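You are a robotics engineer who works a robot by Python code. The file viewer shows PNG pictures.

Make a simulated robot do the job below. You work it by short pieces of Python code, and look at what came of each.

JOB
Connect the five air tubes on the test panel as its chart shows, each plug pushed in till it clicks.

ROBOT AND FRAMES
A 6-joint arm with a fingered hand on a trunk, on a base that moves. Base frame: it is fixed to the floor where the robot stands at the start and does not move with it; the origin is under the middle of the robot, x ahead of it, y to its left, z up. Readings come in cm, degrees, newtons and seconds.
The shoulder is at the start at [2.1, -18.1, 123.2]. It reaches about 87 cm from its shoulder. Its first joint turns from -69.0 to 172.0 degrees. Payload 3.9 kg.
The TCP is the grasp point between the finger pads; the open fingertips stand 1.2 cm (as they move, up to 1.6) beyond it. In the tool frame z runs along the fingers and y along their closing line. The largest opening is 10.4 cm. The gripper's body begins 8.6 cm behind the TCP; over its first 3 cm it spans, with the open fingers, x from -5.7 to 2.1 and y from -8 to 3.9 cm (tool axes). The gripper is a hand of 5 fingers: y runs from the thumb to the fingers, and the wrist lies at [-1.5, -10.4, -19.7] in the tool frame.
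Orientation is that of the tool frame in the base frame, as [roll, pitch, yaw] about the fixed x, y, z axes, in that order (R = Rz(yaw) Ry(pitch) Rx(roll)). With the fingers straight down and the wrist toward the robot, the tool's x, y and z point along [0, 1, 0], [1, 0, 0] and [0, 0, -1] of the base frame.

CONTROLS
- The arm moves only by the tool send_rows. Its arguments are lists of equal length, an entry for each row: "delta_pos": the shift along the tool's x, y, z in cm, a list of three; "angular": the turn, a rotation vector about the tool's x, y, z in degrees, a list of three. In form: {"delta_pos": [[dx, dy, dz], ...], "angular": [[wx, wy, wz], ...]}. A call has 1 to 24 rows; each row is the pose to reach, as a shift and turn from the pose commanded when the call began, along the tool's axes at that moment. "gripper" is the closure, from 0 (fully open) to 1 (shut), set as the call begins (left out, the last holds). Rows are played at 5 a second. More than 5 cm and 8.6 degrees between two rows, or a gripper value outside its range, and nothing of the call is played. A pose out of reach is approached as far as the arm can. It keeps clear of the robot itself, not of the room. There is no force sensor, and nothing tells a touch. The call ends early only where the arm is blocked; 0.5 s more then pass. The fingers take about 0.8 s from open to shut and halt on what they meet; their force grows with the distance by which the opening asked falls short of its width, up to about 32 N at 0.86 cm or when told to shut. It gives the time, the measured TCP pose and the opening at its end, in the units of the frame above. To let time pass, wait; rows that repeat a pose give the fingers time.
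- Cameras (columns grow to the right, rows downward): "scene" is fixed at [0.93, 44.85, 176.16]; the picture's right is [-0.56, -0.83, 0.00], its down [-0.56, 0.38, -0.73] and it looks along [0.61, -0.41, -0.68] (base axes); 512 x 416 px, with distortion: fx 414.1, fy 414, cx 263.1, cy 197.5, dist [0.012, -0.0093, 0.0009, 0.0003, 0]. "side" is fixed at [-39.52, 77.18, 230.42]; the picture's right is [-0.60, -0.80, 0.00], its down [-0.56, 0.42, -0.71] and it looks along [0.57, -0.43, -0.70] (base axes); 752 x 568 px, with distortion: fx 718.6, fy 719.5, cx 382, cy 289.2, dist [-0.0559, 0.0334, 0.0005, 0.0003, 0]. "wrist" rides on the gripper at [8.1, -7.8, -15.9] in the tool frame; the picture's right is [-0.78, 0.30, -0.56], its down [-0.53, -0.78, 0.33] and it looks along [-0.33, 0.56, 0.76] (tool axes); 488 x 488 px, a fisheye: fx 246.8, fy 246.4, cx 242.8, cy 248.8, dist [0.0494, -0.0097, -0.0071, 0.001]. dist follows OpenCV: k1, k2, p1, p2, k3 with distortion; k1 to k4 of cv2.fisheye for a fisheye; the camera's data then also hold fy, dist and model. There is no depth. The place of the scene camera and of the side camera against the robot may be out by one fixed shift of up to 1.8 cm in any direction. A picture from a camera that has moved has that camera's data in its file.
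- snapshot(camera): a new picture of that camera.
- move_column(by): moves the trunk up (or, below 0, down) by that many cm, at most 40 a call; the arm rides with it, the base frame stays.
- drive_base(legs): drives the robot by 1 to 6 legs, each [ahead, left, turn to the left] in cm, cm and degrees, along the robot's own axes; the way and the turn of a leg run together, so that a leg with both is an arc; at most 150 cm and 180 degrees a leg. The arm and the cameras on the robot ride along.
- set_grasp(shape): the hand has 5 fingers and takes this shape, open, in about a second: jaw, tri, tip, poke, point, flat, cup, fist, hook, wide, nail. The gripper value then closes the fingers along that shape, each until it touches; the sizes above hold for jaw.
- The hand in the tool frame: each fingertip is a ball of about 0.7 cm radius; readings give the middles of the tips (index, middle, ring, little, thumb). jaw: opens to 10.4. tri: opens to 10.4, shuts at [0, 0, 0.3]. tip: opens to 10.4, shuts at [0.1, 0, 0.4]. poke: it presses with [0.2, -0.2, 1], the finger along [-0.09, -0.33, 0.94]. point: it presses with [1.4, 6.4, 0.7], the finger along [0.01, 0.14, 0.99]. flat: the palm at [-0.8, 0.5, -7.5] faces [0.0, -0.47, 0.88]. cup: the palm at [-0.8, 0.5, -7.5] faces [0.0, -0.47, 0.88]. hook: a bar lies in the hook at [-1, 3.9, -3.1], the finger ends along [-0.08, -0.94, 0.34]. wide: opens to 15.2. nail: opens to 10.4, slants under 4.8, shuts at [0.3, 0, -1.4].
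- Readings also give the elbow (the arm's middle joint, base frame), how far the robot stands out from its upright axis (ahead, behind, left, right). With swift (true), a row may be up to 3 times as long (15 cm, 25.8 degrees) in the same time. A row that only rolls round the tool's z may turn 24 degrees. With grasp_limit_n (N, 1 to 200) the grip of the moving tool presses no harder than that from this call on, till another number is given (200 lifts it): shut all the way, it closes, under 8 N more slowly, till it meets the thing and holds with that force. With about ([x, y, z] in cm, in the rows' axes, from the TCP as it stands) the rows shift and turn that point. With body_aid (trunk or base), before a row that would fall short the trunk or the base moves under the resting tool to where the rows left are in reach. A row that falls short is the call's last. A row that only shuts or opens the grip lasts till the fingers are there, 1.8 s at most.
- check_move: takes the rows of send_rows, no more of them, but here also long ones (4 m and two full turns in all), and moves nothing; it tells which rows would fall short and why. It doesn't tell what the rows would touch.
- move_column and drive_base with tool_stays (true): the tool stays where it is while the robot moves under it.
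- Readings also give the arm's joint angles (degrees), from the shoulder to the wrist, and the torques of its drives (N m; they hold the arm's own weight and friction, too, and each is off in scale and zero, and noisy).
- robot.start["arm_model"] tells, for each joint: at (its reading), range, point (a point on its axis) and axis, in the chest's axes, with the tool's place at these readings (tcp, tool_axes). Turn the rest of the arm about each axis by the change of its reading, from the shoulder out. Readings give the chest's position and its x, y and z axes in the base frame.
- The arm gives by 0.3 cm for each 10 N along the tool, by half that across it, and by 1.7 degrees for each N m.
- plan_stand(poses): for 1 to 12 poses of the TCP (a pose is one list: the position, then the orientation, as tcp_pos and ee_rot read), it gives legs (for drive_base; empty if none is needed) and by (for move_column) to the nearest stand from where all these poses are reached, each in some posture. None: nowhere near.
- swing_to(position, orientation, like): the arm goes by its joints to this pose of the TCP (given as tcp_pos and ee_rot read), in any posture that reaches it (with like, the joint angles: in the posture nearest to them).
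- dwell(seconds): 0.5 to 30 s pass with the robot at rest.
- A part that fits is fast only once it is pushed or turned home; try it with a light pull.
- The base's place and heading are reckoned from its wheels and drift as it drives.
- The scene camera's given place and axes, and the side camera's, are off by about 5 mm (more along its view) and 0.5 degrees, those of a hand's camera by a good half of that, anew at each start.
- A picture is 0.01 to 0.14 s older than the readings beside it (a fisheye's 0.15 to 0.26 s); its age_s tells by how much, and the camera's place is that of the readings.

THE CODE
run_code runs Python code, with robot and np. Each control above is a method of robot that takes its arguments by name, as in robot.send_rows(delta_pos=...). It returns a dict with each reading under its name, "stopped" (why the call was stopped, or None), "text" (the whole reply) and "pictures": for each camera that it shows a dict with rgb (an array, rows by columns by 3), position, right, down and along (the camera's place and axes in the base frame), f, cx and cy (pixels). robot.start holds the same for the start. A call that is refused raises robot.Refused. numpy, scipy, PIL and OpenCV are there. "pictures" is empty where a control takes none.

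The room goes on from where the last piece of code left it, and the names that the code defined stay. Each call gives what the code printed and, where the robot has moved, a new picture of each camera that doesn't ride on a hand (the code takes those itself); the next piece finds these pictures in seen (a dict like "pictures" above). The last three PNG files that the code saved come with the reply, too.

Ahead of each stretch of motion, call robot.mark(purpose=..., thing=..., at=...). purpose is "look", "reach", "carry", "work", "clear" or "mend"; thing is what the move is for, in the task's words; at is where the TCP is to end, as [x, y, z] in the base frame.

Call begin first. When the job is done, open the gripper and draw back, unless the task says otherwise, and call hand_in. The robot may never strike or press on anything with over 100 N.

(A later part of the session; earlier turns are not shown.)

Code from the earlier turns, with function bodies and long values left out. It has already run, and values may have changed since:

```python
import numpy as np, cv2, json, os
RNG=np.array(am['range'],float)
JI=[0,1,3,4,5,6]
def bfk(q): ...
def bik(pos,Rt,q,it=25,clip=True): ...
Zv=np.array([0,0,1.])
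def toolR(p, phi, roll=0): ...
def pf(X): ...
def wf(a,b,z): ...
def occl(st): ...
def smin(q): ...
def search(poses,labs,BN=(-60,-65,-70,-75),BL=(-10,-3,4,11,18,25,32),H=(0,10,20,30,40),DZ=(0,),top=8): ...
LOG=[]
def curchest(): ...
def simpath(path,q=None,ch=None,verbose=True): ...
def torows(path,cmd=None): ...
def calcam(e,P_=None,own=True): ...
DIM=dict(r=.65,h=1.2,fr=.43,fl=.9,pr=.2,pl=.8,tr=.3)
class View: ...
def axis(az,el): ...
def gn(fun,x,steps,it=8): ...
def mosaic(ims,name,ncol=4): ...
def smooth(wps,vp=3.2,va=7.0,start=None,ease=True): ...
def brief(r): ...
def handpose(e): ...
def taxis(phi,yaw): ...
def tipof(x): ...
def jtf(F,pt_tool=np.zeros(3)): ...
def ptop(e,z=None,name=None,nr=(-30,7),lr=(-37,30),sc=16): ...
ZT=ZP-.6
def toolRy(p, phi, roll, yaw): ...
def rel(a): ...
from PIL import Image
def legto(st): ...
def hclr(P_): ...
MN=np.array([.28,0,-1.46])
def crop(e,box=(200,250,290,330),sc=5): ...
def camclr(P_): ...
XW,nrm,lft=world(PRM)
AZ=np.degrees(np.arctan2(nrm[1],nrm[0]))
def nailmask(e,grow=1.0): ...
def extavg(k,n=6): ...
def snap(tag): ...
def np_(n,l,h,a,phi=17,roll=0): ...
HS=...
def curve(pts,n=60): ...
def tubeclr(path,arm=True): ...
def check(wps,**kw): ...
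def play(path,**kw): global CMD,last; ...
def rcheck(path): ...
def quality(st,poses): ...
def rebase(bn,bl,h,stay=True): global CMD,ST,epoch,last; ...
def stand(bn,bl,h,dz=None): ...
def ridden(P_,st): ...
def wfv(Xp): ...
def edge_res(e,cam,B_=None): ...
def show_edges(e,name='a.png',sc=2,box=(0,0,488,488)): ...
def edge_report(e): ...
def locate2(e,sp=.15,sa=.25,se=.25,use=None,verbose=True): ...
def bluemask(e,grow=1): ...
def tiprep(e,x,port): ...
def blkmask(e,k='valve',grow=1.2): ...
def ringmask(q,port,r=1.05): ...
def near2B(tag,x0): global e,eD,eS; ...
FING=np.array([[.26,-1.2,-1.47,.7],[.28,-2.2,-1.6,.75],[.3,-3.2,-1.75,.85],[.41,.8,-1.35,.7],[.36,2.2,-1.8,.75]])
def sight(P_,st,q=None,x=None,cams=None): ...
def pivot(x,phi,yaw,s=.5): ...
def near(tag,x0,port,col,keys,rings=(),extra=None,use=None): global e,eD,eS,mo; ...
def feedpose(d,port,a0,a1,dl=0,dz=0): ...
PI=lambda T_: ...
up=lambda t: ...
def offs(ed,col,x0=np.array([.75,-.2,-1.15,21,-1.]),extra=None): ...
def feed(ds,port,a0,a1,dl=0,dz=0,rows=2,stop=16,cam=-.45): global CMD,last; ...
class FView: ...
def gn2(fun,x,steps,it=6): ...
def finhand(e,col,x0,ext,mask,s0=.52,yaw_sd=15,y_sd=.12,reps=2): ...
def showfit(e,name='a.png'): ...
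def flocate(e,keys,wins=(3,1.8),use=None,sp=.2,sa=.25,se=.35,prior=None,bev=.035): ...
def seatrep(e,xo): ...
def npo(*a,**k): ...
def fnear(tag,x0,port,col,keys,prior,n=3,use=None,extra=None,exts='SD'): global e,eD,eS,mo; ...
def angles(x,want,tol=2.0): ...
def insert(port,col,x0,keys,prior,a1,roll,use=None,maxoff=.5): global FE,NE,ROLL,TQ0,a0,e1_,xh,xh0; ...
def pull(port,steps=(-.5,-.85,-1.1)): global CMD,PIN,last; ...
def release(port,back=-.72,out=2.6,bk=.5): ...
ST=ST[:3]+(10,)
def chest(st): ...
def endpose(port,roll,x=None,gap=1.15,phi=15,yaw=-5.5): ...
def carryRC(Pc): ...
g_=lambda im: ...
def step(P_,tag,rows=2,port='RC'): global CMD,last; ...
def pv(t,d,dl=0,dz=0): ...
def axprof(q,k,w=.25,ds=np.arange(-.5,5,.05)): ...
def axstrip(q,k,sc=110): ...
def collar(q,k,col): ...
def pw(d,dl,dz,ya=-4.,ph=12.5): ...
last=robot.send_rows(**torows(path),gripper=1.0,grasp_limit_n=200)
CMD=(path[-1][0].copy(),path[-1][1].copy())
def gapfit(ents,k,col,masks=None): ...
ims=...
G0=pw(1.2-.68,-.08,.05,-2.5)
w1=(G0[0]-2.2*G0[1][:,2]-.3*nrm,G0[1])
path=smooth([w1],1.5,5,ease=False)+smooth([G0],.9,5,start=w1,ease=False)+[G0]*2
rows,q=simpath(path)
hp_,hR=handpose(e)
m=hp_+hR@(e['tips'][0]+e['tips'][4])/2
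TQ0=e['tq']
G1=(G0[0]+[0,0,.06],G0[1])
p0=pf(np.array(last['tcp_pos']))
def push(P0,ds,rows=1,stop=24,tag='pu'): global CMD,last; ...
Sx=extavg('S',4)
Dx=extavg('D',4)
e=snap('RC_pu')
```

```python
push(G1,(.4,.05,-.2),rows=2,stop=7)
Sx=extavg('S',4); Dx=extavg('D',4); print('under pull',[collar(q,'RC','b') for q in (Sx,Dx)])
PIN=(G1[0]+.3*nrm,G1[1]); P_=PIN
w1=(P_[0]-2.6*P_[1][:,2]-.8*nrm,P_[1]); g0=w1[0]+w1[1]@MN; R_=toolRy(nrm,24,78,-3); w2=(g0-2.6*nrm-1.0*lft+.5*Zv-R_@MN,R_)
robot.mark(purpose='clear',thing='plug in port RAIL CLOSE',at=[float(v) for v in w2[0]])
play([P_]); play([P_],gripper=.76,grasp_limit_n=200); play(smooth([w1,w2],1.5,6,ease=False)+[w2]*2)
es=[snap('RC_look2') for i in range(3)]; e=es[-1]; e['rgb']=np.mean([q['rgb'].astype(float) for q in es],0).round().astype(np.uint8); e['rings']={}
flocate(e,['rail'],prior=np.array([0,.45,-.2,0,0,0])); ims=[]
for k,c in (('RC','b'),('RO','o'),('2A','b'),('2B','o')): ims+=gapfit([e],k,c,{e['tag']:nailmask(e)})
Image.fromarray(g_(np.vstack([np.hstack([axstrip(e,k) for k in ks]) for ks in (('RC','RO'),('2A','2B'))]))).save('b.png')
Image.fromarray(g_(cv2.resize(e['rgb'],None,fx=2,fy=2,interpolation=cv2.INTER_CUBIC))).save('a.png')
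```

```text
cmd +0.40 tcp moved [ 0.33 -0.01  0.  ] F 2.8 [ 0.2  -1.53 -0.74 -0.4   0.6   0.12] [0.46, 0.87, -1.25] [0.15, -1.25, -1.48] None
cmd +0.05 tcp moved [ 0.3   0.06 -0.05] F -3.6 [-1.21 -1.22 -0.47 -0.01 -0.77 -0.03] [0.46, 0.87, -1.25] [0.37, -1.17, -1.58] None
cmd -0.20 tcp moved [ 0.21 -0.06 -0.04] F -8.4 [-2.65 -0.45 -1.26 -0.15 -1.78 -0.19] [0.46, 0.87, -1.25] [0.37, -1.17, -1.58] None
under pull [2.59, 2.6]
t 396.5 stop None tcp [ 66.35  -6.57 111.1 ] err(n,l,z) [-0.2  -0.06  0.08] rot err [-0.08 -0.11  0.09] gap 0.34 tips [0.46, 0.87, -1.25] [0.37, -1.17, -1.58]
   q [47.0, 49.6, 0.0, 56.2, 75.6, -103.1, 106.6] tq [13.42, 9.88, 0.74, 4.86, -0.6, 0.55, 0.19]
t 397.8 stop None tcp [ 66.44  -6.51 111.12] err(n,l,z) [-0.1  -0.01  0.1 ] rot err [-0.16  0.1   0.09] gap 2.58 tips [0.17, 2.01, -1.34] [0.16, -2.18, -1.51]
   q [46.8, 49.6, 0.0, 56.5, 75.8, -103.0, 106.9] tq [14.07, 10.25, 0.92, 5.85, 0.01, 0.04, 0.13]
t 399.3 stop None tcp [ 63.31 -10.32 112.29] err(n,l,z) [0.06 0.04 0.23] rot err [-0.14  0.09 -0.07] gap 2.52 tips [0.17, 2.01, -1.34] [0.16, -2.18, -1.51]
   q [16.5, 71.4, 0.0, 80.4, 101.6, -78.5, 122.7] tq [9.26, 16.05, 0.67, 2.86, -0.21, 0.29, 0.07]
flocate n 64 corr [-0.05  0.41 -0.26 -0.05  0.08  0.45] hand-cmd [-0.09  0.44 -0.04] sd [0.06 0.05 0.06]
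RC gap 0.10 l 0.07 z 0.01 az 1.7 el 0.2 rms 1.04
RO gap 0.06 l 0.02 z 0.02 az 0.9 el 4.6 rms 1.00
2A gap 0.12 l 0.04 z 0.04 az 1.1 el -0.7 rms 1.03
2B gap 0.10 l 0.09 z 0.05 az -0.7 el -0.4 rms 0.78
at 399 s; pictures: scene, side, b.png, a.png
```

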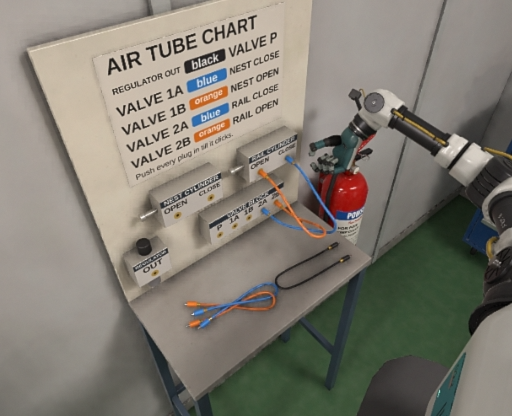

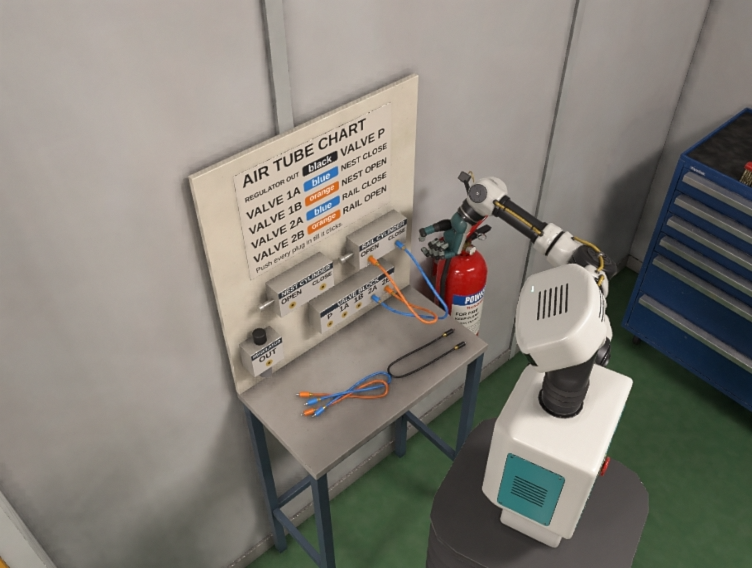

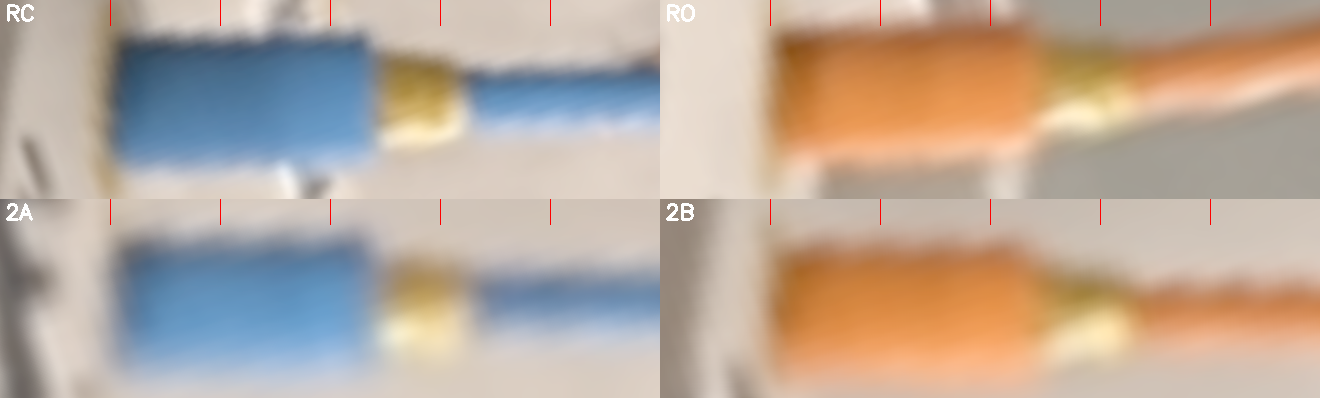

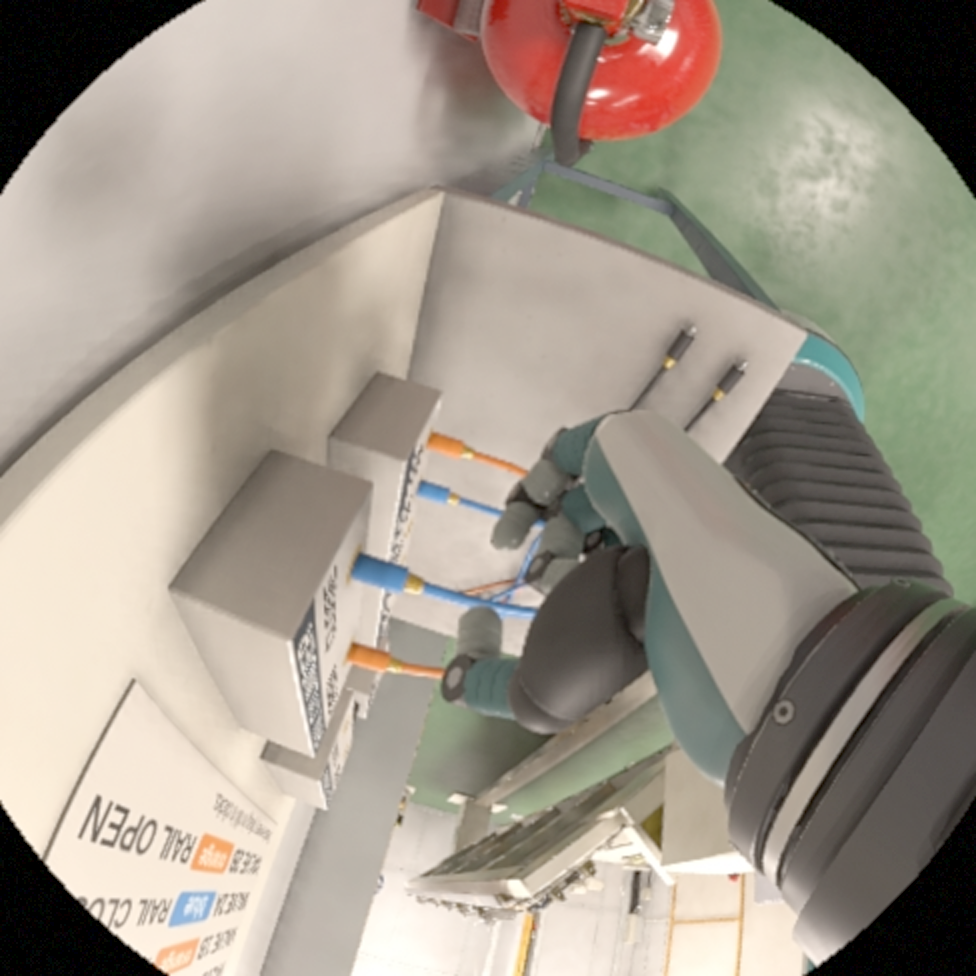

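```python
print(FING.round(2))
XS=np.array([.9,-.28,-1.3,15,-3.])
def inpose(k,roll,phi,gap=-.9,yaw=-3,s=.6):
    x=np.r_[np.array([.3,-.22,-1.45])+s*taxis(phi,yaw),phi,yaw]; R_=toolRy(nrm,phi,roll,yaw); return XW[k]-gap*nrm-R_@tipof(x),R_
def nbclr(P_,k):
    H=np.vstack([HS[1:],FING]); X=pf(P_[0]+H[:,:3]@P_[1].T); c=pf(XW[k]); ns=np.arange(0,-3.2,-.2); r=np.where(ns>-2.4,.63,.38)
    L=np.c_[ns,np.full(len(ns),c[1]),np.full(len(ns),c[2])]; d=(np.linalg.norm(X[:,None]-L[None],axis=2)-H[:,3:4]-r[None]).min()
    ns=np.arange(-3.2,-12,-.3); L=np.c_[ns,np.full(len(ns),c[1]),np.full(len(ns),c[2])]; d2=(np.linalg.norm(X[:,None]-L[None],axis=2)-H[:,3:4]-.26).min()
    return d,d2
print('roll: clearance to right nb (plug,tube), left nb (plug,tube), 2nd left (plug,tube)')
for ro in range(-90,61,6):
    P_=inpose('1B',ro,17); print(ro,np.round(nbclr(P_,'2A'),1),np.round(nbclr(P_,'1A'),1),np.round(nbclr(P_,'P'),1),' cam',{k:[float(camclr(inpose(k,ro,ph))[1].round(1)) for ph in (14,17,22,26,30)] for k in ('1B','1A','P')})
```

```text
[[ 0.26 -1.2  -1.47  0.7 ]
 [ 0.28 -2.2  -1.6   0.75]
 [ 0.3  -3.2  -1.75  0.85]
 [ 0.41  0.8  -1.35  0.7 ]
 [ 0.36  2.2  -1.8   0.75]]
roll: clearance to right nb (plug,tube), left nb (plug,tube), 2nd left (plug,tube)
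-90 [3.5 4.1] [ 0.7 -0.6] [-0.6 -1.1]  cam {'1B': [-0.2, 0.8, 1.5, 1.5, 1.4], '1A': [-0.2, 0.8, 1.5, 1.5, 1.4], 'P': [-0.6, -0.5, -0.2, -0.1, 0.8]}
-84 [3.4 4. ] [ 0.8 -0.2] [-0.9 -1.5]  cam {'1B': [-0.2, 0.8, 2.4, 3.3, 3.3], '1A': [-0.2, 0.8, 2.4, 2.5, 2.6], 'P': [-1.9, -1.7, -1.5, -0.4, 0.8]}
-78 [3.3 3.9] [ 0.4 -0. ] [-0.7 -1.5]  cam {'1B': [-0.2, 0.8, 2.4, 3.6, 4.8], '1A': [-0.2, 0.8, 1.2, 1.6, 1.9], 'P': [-1.9, -1.8, -1.6, -0.4, 0.8]}
-72 [3.2 3.8] [-0.   0.1] [-0.6 -2.4]  cam {'1B': [-0.2, 0.8, 2.4, 3.6, 4.3], '1A': [-0.2, -0.3, -0.4, -0.2, 0.4], 'P': [-1.9, -1.9, -1.6, -0.6, 0.3]}
-66 [3.1 3.7] [-0.4 -0.3] [-0.8 -3.1]  cam {'1B': [-0.2, 0.8, 2.4, 3.6, 4.3], '1A': [-0.2, -0.3, -0.4, -0.4, 0.4], 'P': [-2.4, -2.5, -2.2, -0.9, 0.3]}
-60 [3.  3.7] [-0.7 -0.6] [-0.7 -2.8]  cam {'1B': [-0.2, 0.8, 2.4, 3.6, 4.4], '1A': [-0.2, -0.1, -0.2, -0.3, 0.4], 'P': [-2.5, -2.5, -2.2, -0.9, 0.3]}
-54 [2.9 3.5] [-0.8 -0.7] [-0.3 -1.9]  cam {'1B': [-0.2, 0.8, 2.4, 3.6, 4.8], '1A': [-0.2, 0.2, 0.1, -0.0, 0.4], 'P': [-2.5, -2.5, -2.0, -0.9, 0.3]}
-48 [2.6 3.2] [-0.7 -0.6] [ 0.3 -1. ]  cam {'1B': [-0.2, 0.8, 2.4, 3.6, 4.5], '1A': [-0.2, 0.6, 0.5, 0.3, 0.7], 'P': [-2.0, -2.3, -1.7, -0.6, 0.3]}
-42 [2.4 3. ] [-1.  -0.3] [1. 0.]  cam {'1B': [-0.2, 0.8, 2.4, 3.1, 3.5], '1A': [-0.2, 0.8, 1.0, 0.9, 1.3], 'P': [-1.3, -1.4, -1.3, -0.4, 0.8]}
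-36 [2.1 2.7] [-1.4 -0.5] [1.8 1. ]  cam {'1B': [-0.2, 0.8, 1.0, 1.3, 1.6], '1A': [-0.2, 0.8, 1.0, 1.3, 1.6], 'P': [-0.5, -0.7, -0.9, -0.0, 1.1]}
-30 [1.7 2.3] [-1.4 -0.5] [2.3 2. ]  cam {'1B': [-0.5, -0.6, -0.6, -0.3, 0.4], '1A': [-0.5, -0.6, -0.6, -0.3, 0.4], 'P': [-0.2, 0.3, 0.2, 0.6, 0.9]}
-24 [1.3 1.9] [-1.  -0.2] [2.8 3. ]  cam {'1B': [-2.1, -2.0, -1.6, -0.9, 0.3], '1A': [-2.1, -2.0, -1.6, -0.9, 0.3], 'P': [-1.2, -1.0, -0.8, -0.6, 0.3]}
-18 [0.9 1.5] [-0.5  0.2] [3.4 3.7]  cam {'1B': [-2.4, -2.5, -2.2, -0.9, 0.3], '1A': [-2.4, -2.5, -2.2, -0.9, 0.3], 'P': [-2.4, -2.2, -2.0, -0.9, 0.3]}
-12 [0.5 1.1] [-0.8  0.6] [3.7 4.1]  cam {'1B': [-2.5, -2.5, -2.2, -0.9, 0.3], '1A': [-2.5, -2.5, -2.2, -0.9, 0.3], 'P': [-2.5, -2.5, -2.2, -0.9, 0.3]}
-6 [0.1 0.8] [-0.9  0.5] [3.9 4.5]  cam {'1B': [-2.5, -2.5, -2.2, -0.9, 0.3], '1A': [-2.5, -2.5, -2.2, -0.9, 0.3], 'P': [-2.5, -2.5, -2.2, -0.9, 0.3]}
0 [-0.3  0.5] [-0.8  0.6] [3.9 4.5]  cam {'1B': [-1.7, -2.0, -1.6, -0.7, 0.4], '1A': [-2.5, -2.5, -2.1, -0.9, 0.3], 'P': [-2.5, -2.5, -2.1, -0.9, 0.3]}
6 [-0.6  0.3] [-0.5  0.7] [4.  4.6]  cam {'1B': [-0.2, -0.2, -0.2, -0.2, 0.9], '1A': [-2.5, -2.5, -2.1, -0.9, 0.3], 'P': [-2.5, -2.5, -2.1, -0.9, 0.3]}
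12 [-0.7  0.1] [-0.1  1. ] [4.2 4.8]  cam {'1B': [-0.2, 0.8, 1.1, 1.7, 1.9], '1A': [-2.3, -2.3, -1.7, -0.7, 0.3], 'P': [-2.5, -2.5, -2.1, -0.9, 0.3]}
18 [-0.5 -0.3] [0.3 1.3] [4.5 5. ]  cam {'1B': [-0.2, 0.8, 0.9, 1.3, 1.6], '1A': [-1.1, -1.0, -0.9, -0.4, 0.7], 'P': [-2.4, -2.5, -2.1, -0.9, 0.3]}
24 [-0.4 -0.6] [0.8 1.6] [4.8 5.3]  cam {'1B': [-1.0, -1.0, -0.6, -0.4, 0.3], '1A': [-0.2, 0.8, 1.0, 1.0, 1.4], 'P': [-2.4, -2.4, -1.8, -0.9, 0.3]}
30 [-0.7 -0.6] [1.2 2. ] [5.1 5.7]  cam {'1B': [-2.3, -2.4, -2.1, -0.9, 0.3], '1A': [-0.2, 0.8, 1.4, 1.9, 2.6], 'P': [-1.6, -1.7, -1.3, -0.6, 0.4]}
36 [-0.7 -0.4] [1.6 2.4] [5.5 6. ]  cam {'1B': [-2.4, -2.5, -2.1, -0.9, 0.3], '1A': [-0.2, -0.0, -0.0, 0.4, 0.8], 'P': [-0.2, 0.1, 0.2, 0.3, 0.9]}
42 [-0.4 -0.1] [2.1 2.8] [5.9 6.4]  cam {'1B': [-2.5, -2.5, -2.1, -0.9, 0.3], '1A': [-1.9, -1.7, -1.4, -0.9, 0.3], 'P': [-0.2, 0.3, 0.6, 1.1, 2.2]}
48 [-0.   0.1] [2.4 3.1] [6.3 6.8]  cam {'1B': [-2.5, -2.5, -2.2, -0.9, 0.3], '1A': [-2.4, -2.5, -2.2, -0.9, 0.3], 'P': [-0.6, -0.4, -0.2, 0.8, 1.5]}
54 [ 0.4 -0. ] [2.7 3.4] [6.7 7.3]  cam {'1B': [-2.5, -2.5, -2.2, -0.9, 0.3], '1A': [-2.5, -2.5, -2.2, -0.9, 0.3], 'P': [-0.9, -1.0, -0.7, -0.4, 0.3]}
60 [ 0.3 -0.4] [2.9 3.6] [7.2 7.7]  cam {'1B': [-2.5, -2.5, -2.2, -0.9, 0.3], '1A': [-2.5, -2.5, -2.2, -0.9, 0.3], 'P': [-2.4, -2.2, -2.1, -0.9, 0.3]}
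at 399 s; pictures: none, as the robot has not moved
```

```python
Sx=extavg('S',14); Dx=extavg('D',14)
ptop(Sx,name='a.png',nr=(-26,0),lr=(-12,24),sc=34,z=ZT+.6)
ptop(Dx,name='b.png',nr=(-26,0),lr=(-12,24),sc=34,z=ZT+.6)
print([ (i,q['tag']) for i,q in enumerate(LOG)][:60])
```

```text
[(0, 'start'), (1, 'start2'), (2, 'afterdrive'), (3, 'swing'), (4, 'swing2'), (5, 'pre_b1'), (6, 'pre_b1b'), (7, 'pre_b1c'), (8, 'grasp_b1'), (9, 'grasp_b1b'), (10, 'lift_b1'), (11, 'pre_2A'), (12, 'pre_2Ab'), (13, 'near_2A'), (14, 'in_2A'), (15, 'in_2A2'), (16, 'near_2A3'), (17, 'pre_b2'), (18, 'grasp_b2'), (19, 'pre_2A_A'), (20, 'near_2A_A'), (21, 'in_2A_A'), (22, 'pre_b2_2'), (23, 'down_b2'), (24, 'grasp_b2_2'), (25, 'near_2A_3'), (26, 'near_2A_4'), (27, 'in_2A_4'), (28, 'in_2A_5'), (29, 'nail'), (30, 'pre_b2'), (31, 'seat_b2'), (32, 'lift_b2'), (33, 'lift_b2b'), (34, 'edge1'), (35, 'rel1'), (36, 'edge2'), (37, 'edge3'), (38, 'edge4'), (39, 'edge5'), (40, 'tri1'), (41, 'nail1'), (42, 'nail2'), (43, 'nail5'), (44, 'nail5b'), (45, 'nail12'), (46, 'nail22'), (47, 'nail22b'), (48, 'pre2A_n'), (49, 'near2A_n'), (50, 'in'), (51, 'in'), (52, 'in'), (53, 'in'), (54, 'in'), (55, 'in'), (56, 'in'), (57, 'stall'), (58, 'out'), (59, 'out')]
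at 399 s; pictures: a.png, b.png
```

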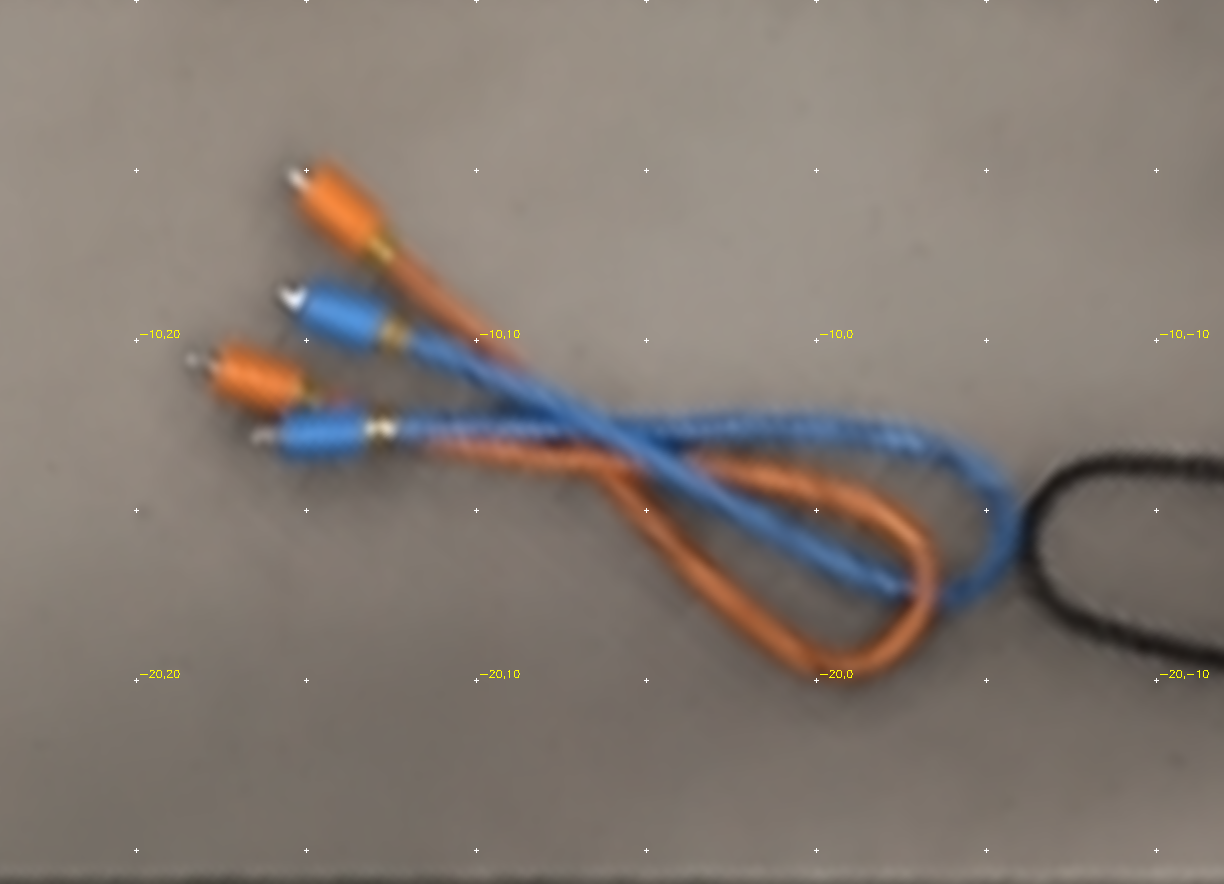

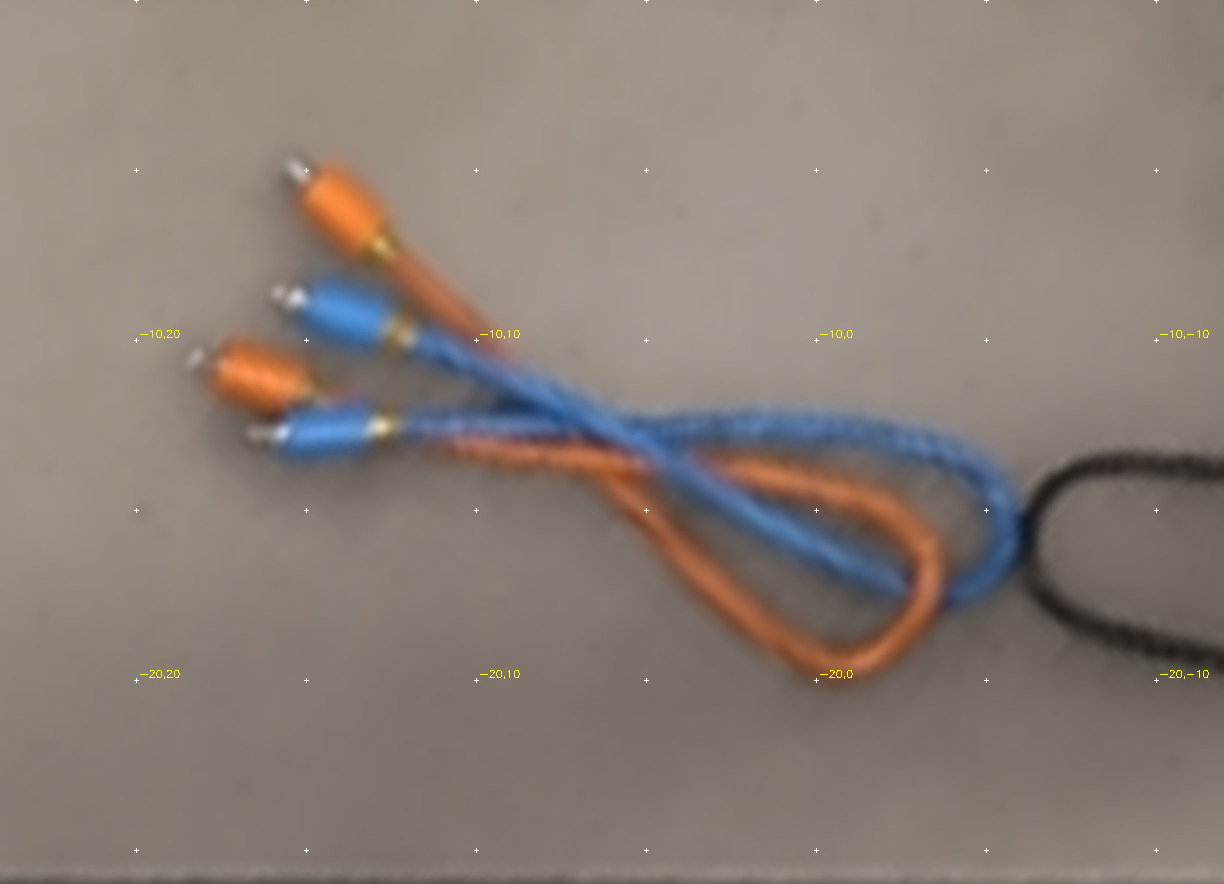

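```python
poses=[np_(-9.4,13.3,.7,70,14),np_(-13,3,38,50,60),np_(-5,22,.7,30,18),np_(-6.5,13.4,.7,50,18),np_(-11.3,15.7,.7,73,18),inpose('1B',-45,17),inpose('1B',-45,15,gap=2),inpose('1A',-39,17),inpose('P',-30,19),np_(-3,6,.7,30,18)]
labs=['bA','lift','lay','oA','oB','1B','1Bg','1A','P','tail']
out=search(poses,labs,BN=(-63,-66,-70,-74),BL=(30,36,42,48,54,60),H=(10,20,30,40,50),DZ=(10,),top=10)
out=search(poses,labs,BN=(-63,-66,-70,-74),BL=(30,36,42,48,54,60),H=(10,20,30,40,50),DZ=(0,),top=5)
```

```text
12.9 -50.0 (-63, 42, 30, 10) [9, 12] ['lift:-50']
12.9 -50.0 (-66, 42, 30, 10) [1, 10] ['lift:-50']
12.9 -50.0 (-63, 48, 30, 10) [0, 10] ['lift:-50']
12.9 -50.0 (-66, 36, 40, 10) [15, 10] ['lift:-50']
12.9 -50.0 (-70, 36, 40, 10) [0, 6] ['lift:-50']
12.9 -50.0 (-63, 36, 40, 10) [25, 15] ['lift:-50']
12.8 -50.0 (-74, 30, 50, 10) [0, 2] ['lift:-50']
12.8 -50.0 (-70, 30, 50, 10) [0, 5] ['lift:-50']
12.7 -50.0 (-70, 30, 40, 10) [0, 5] ['lift:-50']
12.6 -50.0 (-70, 42, 40, 10) [0, 6] ['lift:-50']
12.9 -50.0 (-74, 30, 40, 0) [0, 0] ['lift:-50']
12.9 -50.0 (-74, 36, 30, 0) [0, 0] ['lift:-50']
12.9 -50.0 (-74, 30, 30, 0) [0, 0] ['lift:-50']
12.9 -50.0 (-70, 42, 20, 0) [0, 2] ['lift:-50']
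12.9 -50.0 (-70, 36, 30, 0) [0, 2] ['lift:-50']
at 399 s; pictures: none, as the robot has not moved
```

```python
ex=[np_(-10,3,38,20,60),np_(-10,3,38,40,75),np_(-10,3,38,50,85),np_(-12,3,25,55,50),inpose('NC',0,17),inpose('NC',-30,17),inpose('NC',60,17),inpose('NO',0,17),inpose('NO',-30,17),inpose('NO',-60,17),inpose('OUT',0,17),inpose('OUT',-40,17)]
print(labs,['l20','l40','l50','l25','NC0','NC-30','NC60','NO0','NO-30','NO-60','OUT0','OUT-40'])
for s_ in ((-66,42,30,10),(-70,36,40,10),(-70,30,40,10),(-70,42,30,10),(-70,36,30,10),(-70,48,20,10),(-66,48,20,10),(-70,42,20,10),(-74,30,40,10),(-68,54,10,10)):
    st=stand(*s_); sc,q=quality(st,poses+ex); print(s_,occl(st),sc.round(0).astype(int).tolist())
st=stand(-70,42,30,10); sc,q=quality(st,poses+ex); print(q.round(0))
print([sight(p,st) for p in poses[5:9]])
```

```text
['bA', 'lift', 'lay', 'oA', 'oB', '1B', '1Bg', '1A', 'P', 'tail'] ['l20', 'l40', 'l50', 'l25', 'NC0', 'NC-30', 'NC60', 'NO0', 'NO-30', 'NO-60', 'OUT0', 'OUT-40']
(-66, 42, 30, 10) [1, 10] [31, -50, 16, 36, 30, 19, 22, 14, 18, 37, -50, -50, -50, -50, 7, 17, 11, 1, 14, 22, 15, 21]
(-70, 36, 40, 10) [0, 6] [30, -50, 24, 37, 29, 18, 22, 14, 17, 36, -50, -50, -50, -50, 4, 11, -50, -50, 9, 16, 13, 18]
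(-70, 30, 40, 10) [0, 5] [37, -50, 13, 37, 35, 19, 22, 14, 18, 36, -50, -50, -50, -50, -1, 9, -50, -50, 8, 14, 13, 10]
(-70, 42, 30, 10) [0, 6] [31, -50, 19, 36, 30, -50, 15, 13, 18, 36, -50, -50, -50, -50, 14, 21, 9, 8, 19, 24, 21, 14]
(-70, 36, 30, 10) [0, 6] [36, -50, 12, 32, 35, 11, 20, 13, 18, 37, -50, -50, -50, -50, 9, 20, 15, 6, 17, 21, 20, -50]
(-70, 48, 20, 10) [0, 5] [31, -50, 20, 33, 30, -50, -50, -50, 8, 25, -50, -50, -50, -50, 22, 21, -50, 19, 29, 20, 27, -50]
(-66, 48, 20, 10) [0, 8] [32, -50, 13, 35, 30, -50, 13, 13, 18, 35, -50, -50, -50, -50, 18, 19, -50, 12, 25, 24, 24, 21]
(-70, 42, 20, 10) [0, 6] [33, -50, 16, 26, 33, -50, -50, -50, 15, 30, -50, -50, -50, -50, 21, 21, -50, 16, 26, 19, 24, -50]
(-74, 30, 40, 10) [0, 2] [36, -50, 22, 38, 35, 6, 18, 13, 17, 36, -50, -50, -50, -50, 7, 16, 12, 5, 13, 17, 20, -50]
(-68, 54, 10, 10) [0, 4] [29, -50, 22, 30, 30, -50, -50, -50, -50, -50, 12, 2, 9, 17, 15, 20, -50, 26, 26, 16, 23, -50]
[[  -4.   39.    0.   86.   19.  -48.   55.]
 [   8.   70.    0.  134.   79.  -56.   87.]
 [  17.   15.    0.   70.  -22.  -68.   93.]
 [   4.   32.    0.   80.    4.  -54.   75.]
 [  -8.   40.    0.   91.   21.  -45.   56.]
 [  47.   33.    0.    1.  -76.  -62.  141.]
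 [  31.   34.    0.   27.  -60.  -70.  126.]
 [  36.   30.    0.   26.  -59.  -70.  125.]
 [  31.   28.    0.   42.  -48.  -76.  117.]
 [  15.   33.    0.   62.   -3.  -56.   88.]
 [   1.   77.    0.  143.   51.  -91.  151.]
 [ -41.   89.    0.   75.  -17.   -2. -157.]
 [ -44.  119.    0.  127.  102.   66.   79.]
 [  -4.   77.    0.   76. -119.    3. -107.]
 [  38.   40.    0.   70.   -8. -101.   96.]
 [  35.   31.    0.   63.  -43.  -91.   96.]
 [  52.   57.    0.   44.   57. -100.   96.]
 [  42.   29.    0.   72.  -19. -107.   97.]
 [  39.   21.    0.   62.  -54.  -96.   96.]
 [  36.   19.    0.   47.  -83.  -90.  106.]
 [  37.   16.    0.   59.  -28.  -94.  111.]
 [  45.    8.    0.   23.  -72.  -89.  128.]]
[[-0.4, -0.8, -0.5, -0.8], [-0.4, -0.7, -0.4, -0.7], [-0.2, -0.7, -0.1, -0.6], [-0.5, -0.7, -1.1, -1.1]]
at 399 s; pictures: none, as the robot has not moved
```

```python
TUBES={'o1':curve([(-3,-19.2,11.3),(-10,-19.4,10.8),(-17,-20.5,10.8),(-22,-20,14),(-17,-16.5,20.5),(-10,-14.3,24),(-3,-13.6,25.3)]),
       'b1':curve([(-3,-14.4,11.3),(-10,-16,10.8),(-17,-20,11),(-22,-23,14),(-17,-24,20.5),(-10,-23,24),(-3,-22.6,25.3)])}
stN=stand(-68,40,32,10)
T1=np_(-9.5,-27,34.5,0,36,62)
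path=check([T1]); rcheck(path)
for t in (.25,.5,.75,1):
    st_=tuple(np.array(ST)*(1-t)+np.array(stN)*t); P_=ridden(T1,st_); print(t,(pf(P_[0])-[0,0,ZT]).round(1),camclr(P_),tubeclr([P_],arm=False)); hclr(P_)
print(legto(stN),occl(stN))
rows,q1=simpath(path,verbose=False)
Pr=ridden(T1,stN); pre=np_(-9.8,12.6,6.0,68,16)
wps=[np_(-9,12,22,30,42,25),pre]
p2=smooth(wps,start=Pr); rows,q=simpath(p2,q=q1,ch=chest(stN)); print(len(p2),min((camclr(p) for p in p2),key=lambda c:c[1])); print(rows[::2,:6].round(0))
```

```text
q_end [-12. 111. 112. 100. -38. 160.] err 10.88 armclr 15.8 handclr 4.9 smin 0.2 maxstep 24 margin 12
rows 5 cam ('wall', np.float64(11.04))
cam ('wall', np.float64(11.04)) tubes {'o1': (12.5, 0, 16), 'b1': (4.3, 0, 14)}
check: would fall short: row 3, 4, 5 (row 3: the arm can't take that pose from this posture; short by 3.0 cm and 7.0 degrees; the last pose is in reach with the trunk moved by -15.0 cm; with body_aid the robot looks for a place from which the rows are in reach) | fingertips at the last pose, as now bent (bas
0.25 [ -7.6 -16.1  33.9] ('panel', np.float64(13.05)) {'o1': (8.0, 0, 12), 'b1': (6.3, 0, 13)}
0.5 [-6.5 -6.3 33.9] ('panel', np.float64(11.57)) {'o1': (6.2, 0, 13), 'b1': (11.6, 0, 13)}
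0.75 [-5.5  3.6 33.9] ('panel', np.float64(10.16)) {'o1': (12.2, 0, 13), 'b1': (20.0, 0, 6)}
1 [-4.6 13.6 33.9] ('panel', np.float64(8.82)) {'o1': (20.7, 0, 6), 'b1': (28.8, 0, 6)}
[11.944348519769488, 29.125890444538996, 7.600000000000001] [0, 7]
q_end [-18.  53. 102.  19. -50.  77.] err 24.72 armclr 13.2 handclr 4.5 smin 1.7 maxstep 26 margin 13
16 ('panel', np.float64(9.01))
[[-15. 113. 113. 100. -35. 159.]
 [-23. 113. 119.  88. -31. 159.]
 [-31. 111. 125.  75. -30. 157.]
 [-28.  98. 128.  62. -41. 144.]
 [-40. 102. 125.  55. -29. 136.]
 [-37.  90. 118.  37. -32. 123.]
 [-27.  67. 107.  23. -47. 104.]
 [-19.  54. 103.  20. -50.  80.]]
at 399 s; pictures: scene, side
```

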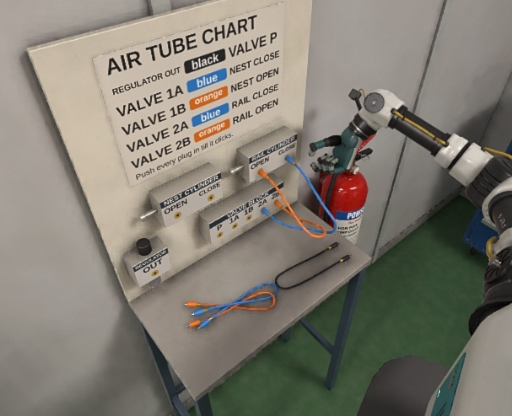

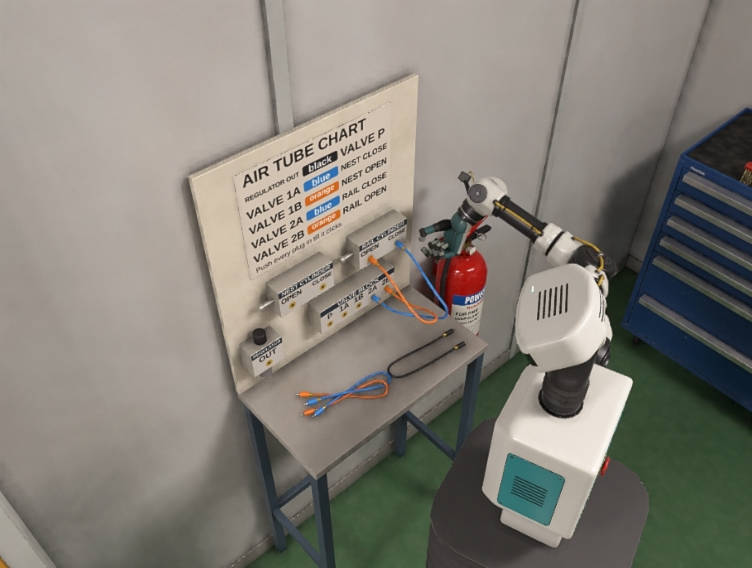

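```python
def fkw(q,ch=None):
    c,Rc=ch or curchest(); p,R_,P,Ax=bfk(np.array(q,float)[None]); return c+Rc@p[0],Rc@R_[0]
def ikc(P_,q0,ch=None):
    c,Rc=ch or curchest(); q,e_,P,Ax=bik(((P_[0]-c)@Rc)[None],(Rc.T@P_[1])[None],np.array(q0,float)[None],it=40); return q[0],e_[0]
def jwps(qs,q0=None,ch=None,n=4):
    q0=np.array(last['joint angles'] if q0 is None else q0,float); out=[]
    for q in qs:
        out+=[fkw(q0+(np.array(q)-q0)*t,ch) for t in np.arange(1,n+1)/n]; q0=np.array(q,float)
    return out
qc=np.array(last['joint angles']); res=[]
for n_ in (-8,-10):
  for l_ in (-27,-23):
    for az in (-15,0,15,30):
      for tilt in (10,20,30,40,50):
        for ro in (20,35,50,65):
            P_=np_(n_,l_,34,az,tilt,ro); q,e_=ikc(P_,qc)
            if e_<.1:
                mg=np.minimum(q-RNG[:,0],RNG[:,1]-q)[JI].min(); res.append((min(mg,smin(q[None])[0]*2.5),n_,l_,az,tilt,ro,q.round(0),round(smin(q[None])[0],1),camclr(ridden(P_,stN))))
res.sort(key=lambda r:-r[0])
for r in res[:12]: print(r)
print(quality(stN,[pre]))
```

```text
(np.float64(15.68162654493003), -8, -23, -15, 50, 20, array([ -27.,  126.,    0.,  123.,   56.,  -70., -148.]), np.float64(6.3), ('panel', np.float64(13.22)))
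(np.float64(13.715522650223166), -10, -23, -15, 50, 20, array([ -24.,  121.,    0.,  127.,   53.,  -75., -149.]), np.float64(5.5), ('panel', np.float64(15.2)))
(np.float64(13.093414749566213), -10, -23, 0, 20, 20, array([-18., 125.,   0., 114.,  88., -63., 155.]), np.float64(5.2), ('panel', np.float64(6.81)))
(np.float64(13.036732018841892), -8, -27, -15, 50, 20, array([ -22.,  113.,    0.,  121.,   50.,  -75., -159.]), np.float64(5.2), ('panel', np.float64(12.69)))
(np.float64(12.574400947003506), -8, -23, -15, 50, 35, array([ -18.,  112.,    0.,  123.,   54.,  -67., -151.]), np.float64(5.0), ('panel', np.float64(13.8)))
(np.float64(11.431973730501568), -8, -27, -15, 20, 20, array([-24., 130.,   0., 105.,  96., -62., 161.]), np.float64(5.5), ('panel', np.float64(3.88)))
(np.float64(11.17663722927367), -10, -27, 0, 20, 20, array([-13., 115.,   0., 112.,  83., -70., 148.]), np.float64(4.5), ('panel', np.float64(6.28)))
(np.float64(11.061627243673115), -8, -27, 0, 30, 20, array([-13., 110.,   0., 114.,  70., -69., 159.]), np.float64(4.4), ('panel', np.float64(7.23)))
(np.float64(10.910190155528754), -8, -23, 15, 30, 20, array([-12., 110.,   0., 116.,  70., -63., 147.]), np.float64(4.4), ('panel', np.float64(8.06)))
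(np.float64(10.720804206875536), -8, -27, -15, 20, 35, array([-16., 119.,   0., 104.,  99., -61., 155.]), np.float64(4.3), ('panel', np.float64(4.56)))
(np.float64(10.632834010183892), -10, -27, -15, 10, 35, array([-16., 122.,   0., 100., 111., -65., 141.]), np.float64(4.3), ('panel', np.float64(3.38)))
(np.float64(10.360170021798336), -8, -23, 30, 30, 65, array([  35.,   65.,    0.,   83.,   90., -103.,  107.]), np.float64(4.1), ('panel', np.float64(-0.21)))
(array([24.6]), array([[-18.28,  52.71,   0.  , 102.22,  19.44, -50.14,  76.98]]))
at 399 s; pictures: none, as the robot has not moved
```

```python
stN=stand(-69.5,37,33,10); sc,q=quality(stN,poses+ex); print(sc.round(0),occl(stN)); res=[]
for n_ in (-7,-9):
  for l_ in (-27,-22,-17):
    for az in (0,15,30):
      for tilt in (20,30,40,50):
        for ro in (20,35,50,65):
            P_=np_(n_,l_,33.5,az,tilt,ro); q,e_=ikc(P_,[30,45,0,100,50,-100,120])
            if e_<.1 and q[1]<72:
                mg=np.minimum(q-RNG[:,0],RNG[:,1]-q)[JI].min(); cc=camclr(ridden(P_,stN)); res.append((round(min(mg,smin(q[None])[0]*2.5,cc[1]*5),1),n_,l_,az,tilt,ro,q.round(0).tolist(),round(smin(q[None])[0],1),cc[1]))
res.sort(key=lambda r:-r[0])
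for r in res[:12]: print(r)
```

```text
[ 34. -50.  14.  37.  33.  15.  22.  14.  18.  37. -50. -50. -50. -50.   7.  17.  12.   3.  14.  20.  17.  14.] [0, 6]
(np.float64(11.6), -7, -17, 15, 50, 20, [22.0, 38.0, 0.0, 120.0, 11.0, -103.0, 123.0], np.float64(4.6), np.float64(14.55))
(np.float64(11.3), -9, -17, 15, 20, 65, [32.0, 62.0, 0.0, 96.0, 88.0, -102.0, 125.0], np.float64(4.5), np.float64(2.69))
(np.float64(11.2), -7, -17, 15, 30, 50, [31.0, 57.0, 0.0, 105.0, 66.0, -103.0, 131.0], np.float64(4.5), np.float64(5.31))
(np.float64(11.2), -9, -17, 30, 30, 65, [31.0, 63.0, 0.0, 94.0, 91.0, -99.0, 116.0], np.float64(4.5), np.float64(2.61))
(np.float64(11.0), -7, -17, 0, 20, 65, [29.0, 62.0, 0.0, 100.0, 82.0, -96.0, 140.0], np.float64(4.4), np.float64(3.69))
(np.float64(10.5), -7, -17, 15, 30, 65, [27.0, 64.0, 0.0, 100.0, 85.0, -91.0, 132.0], np.float64(4.2), np.float64(3.53))
(np.float64(10.4), -7, -22, 30, 30, 50, [33.0, 62.0, 0.0, 93.0, 76.0, -102.0, 107.0], np.float64(4.2), np.float64(2.67))
(np.float64(10.3), -7, -17, 30, 40, 65, [26.0, 66.0, 0.0, 98.0, 89.0, -87.0, 123.0], np.float64(4.1), np.float64(3.26))
(np.float64(10.2), -9, -17, 30, 30, 50, [29.0, 62.0, 0.0, 104.0, 77.0, -100.0, 117.0], np.float64(4.1), np.float64(5.39))
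(np.float64(10.0), -7, -17, 15, 40, 35, [26.0, 50.0, 0.0, 116.0, 42.0, -105.0, 132.0], np.float64(4.0), np.float64(9.91))
(np.float64(9.6), -9, -22, 15, 20, 65, [30.0, 68.0, 0.0, 89.0, 92.0, -100.0, 117.0], np.float64(3.8), np.float64(1.94))
(np.float64(9.5), -7, -17, 30, 40, 20, [23.0, 51.0, 0.0, 118.0, 36.0, -99.0, 113.0], np.float64(3.8), np.float64(11.76))
at 399 s; pictures: none, as the robot has not moved
```

```python
T1=np_(-7.8,-19,33.8,13,30,54)
path=check([np_(-5.5,-25.5,32,6,24,70),T1]); rows,q1=simpath(path,verbose=False); t=rcheck(path)
assert rows[:,9].min()>2.5 and rows[:,6].max()<.3 and 'every row' in t
for t in (.25,.5,.75,1):
    st_=tuple(np.array(ST)*(1-t)+np.array(stN)*t); P_=ridden(T1,st_); print(t,(pf(P_[0])-[0,0,ZT]).round(1),camclr(P_),tubeclr([P_],arm=False)); hclr(P_); assert camclr(P_)[1]>3
robot.mark(purpose='reach',thing='blue tube that lies on the second orange tube',at=[float(v) for v in pre[0]])
play(path)
rebase(-69.5,37,33,stay=False)
e=snap('newstand'); Image.fromarray(g_(cv2.resize(e['rgb'],None,fx=2,fy=2,interpolation=cv2.INTER_CUBIC))).save('a.png')
```

```text
q_end [ 24.  68. 105.  78. -92. 134.] err 0.00 armclr 13.8 handclr 4.3 smin 3.3 maxstep 8 margin 23
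rows 7 cam ('panel', np.float64(7.32))
cam ('panel', np.float64(7.32)) tubes {'o1': (9.3, 6, 12), 'b1': (4.2, 0, 14)}
check: every row is in reach | fingertips at the last pose, as now bent (base frame): [[60.5, -5.4, 118.3], [58.2, -6.8, 121.7], [56.4, -7.1, 121.8], [55.2, -7.5, 122.0], [59.7, -3.3, 121.7]]
0.25 [-6.8 -8.6 33. ] ('panel', np.float64(8.03)) {'o1': (5.4, 0, 12), 'b1': (9.1, 0, 13)}
0.5 [-6.3  0.9 33. ] ('panel', np.float64(7.13)) {'o1': (9.5, 0, 13), 'b1': (17.2, 0, 13)}
0.75 [-5.9 10.3 33. ] ('panel', np.float64(6.33)) {'o1': (17.6, 0, 7), 'b1': (25.5, 0, 7)}
1 [-5.6 19.8 33. ] ('panel', np.float64(5.62)) {'o1': (25.9, 0, 7), 'b1': (33.4, 0, 13)}
t 401.9 stop None tcp [ 60.32  -3.22 119.03] err(n,l,z) [ 0.02  0.04 -0.08] rot err [-0.02 -0.01  0.28] gap 2.52 tips [0.17, 2.01, -1.34] [0.16, -2.18, -1.51]
   q [24.4, 67.8, 0.0, 106.2, 77.6, -92.9, 134.8] tq [9.92, 12.24, 0.71, 2.09, -0.82, 0.33, 0.04]
t 404.5 stop None tcp [ 58.04  34.92 119.09] err(n,l,z) [0. 0. 0.] rot err [0. 0. 0.] gap 2.52 tips [0.17, 2.01, -1.34] [0.16, -2.18, -1.51]
   q [24.7, 67.5, 0.0, 106.1, 77.4, -93.2, 134.7] tq [9.61, 13.6, 0.87, 2.16, -0.65, 0.45, 0.05]
[-6.87, 44.74, 33.2] moved [-2.28 38.14  0.06]
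at 404 s; pictures: scene, side, a.png
```

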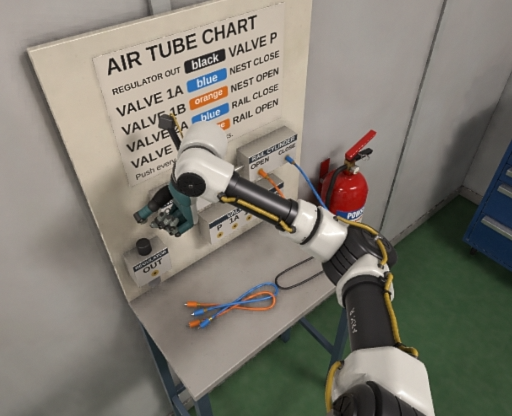

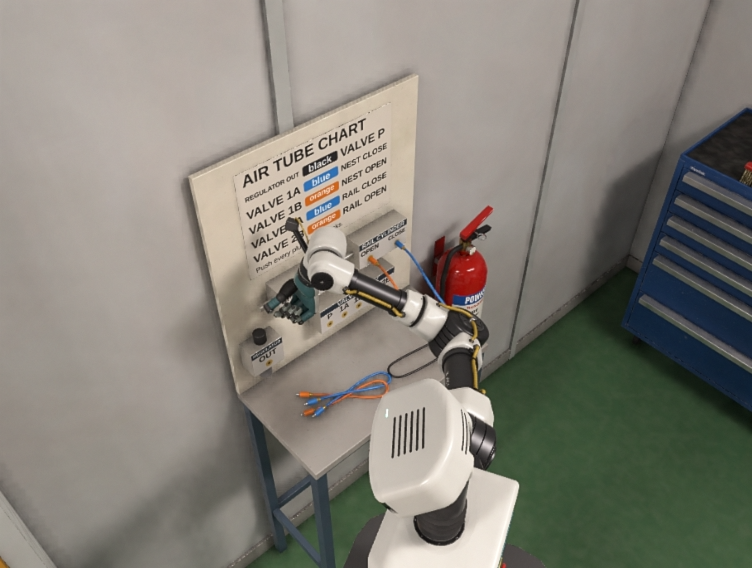

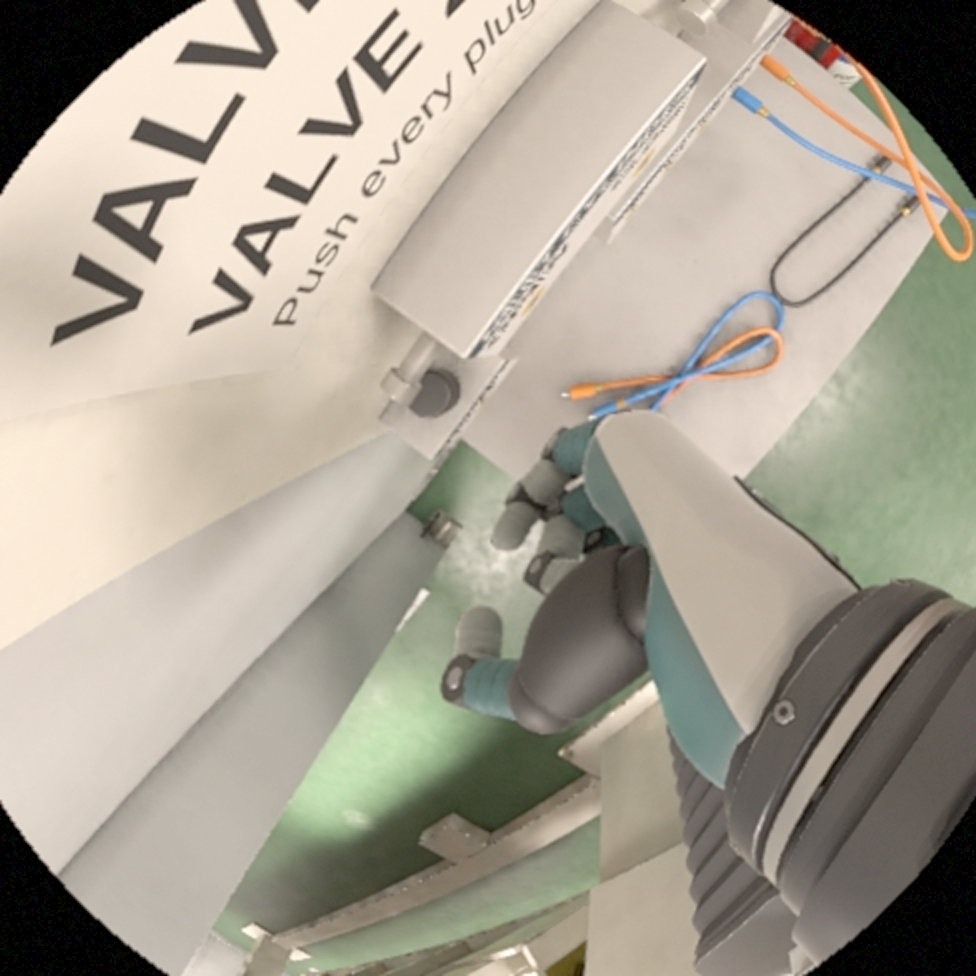

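```python
MT=np.array([.1,0,.35])
def tp_(n,l,h,a,phi=14,roll=0):
    R_=toolR(axis(rel(a),0),phi,roll); return wf(n,l,ZT+h)-R_@MT,R_
pre=tp_(-9.6,13.2,4.6,68,14)
wps=[np_(-8,17,22,32,38,28),tp_(-9.5,14,10,60,18,4),pre]
path=check(wps,hold=2); rows,q=simpath(path,verbose=False); t=rcheck(path)
assert rows[:,9].min()>2.5 and rows[:,6].max()<.3 and 'every row' in t and rows[:,11].min()>2
last=robot.set_grasp(shape='tip'); brief(last)
play(path,gripper=.76)
e=snap('bApre'); Image.fromarray(g_(cv2.resize(e['rgb'],None,fx=2,fy=2,interpolation=cv2.INTER_CUBIC))).save('a.png'); print(last['fingertips'])
```

```text
q_end [-10.  45. 102.  16. -59.  70.] err 0.73 armclr 12.7 handclr 4.2 smin 0.2 maxstep 14 margin 24
rows 17 cam ('panel', np.float64(6.05))
cam ('panel', np.float64(6.05)) tubes {'o1': (20.6, 10, 4), 'b1': (20.1, 14, 8)}
check: would fall short: row 4, 5, 6, 7 (row 4: the arm can't take that pose from this posture; short by 2.6 cm and 6.0 degrees; another posture of the arm reaches the last pose; with body_aid the robot looks for a place from which the rows are in reach) | fingertips at the last pose, as now bent (base frame
Traceback (most recent call last):
  File "code290", line 7, in <module>
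    assert rows[:,9].min()>2.5 and rows[:,6].max()<.3 and 'every row' in t and rows[:,11].min()>2
           ^^^^^^^^^^^^^^^^^^^^^^^^^^^^^^^^^^^^^^^^^^^^^^^^^^^^^^^^^^^^^^^^^^^^^^^^^^^^^^^^^^^^^^
AssertionError
at 404 s; pictures: scene, side
```

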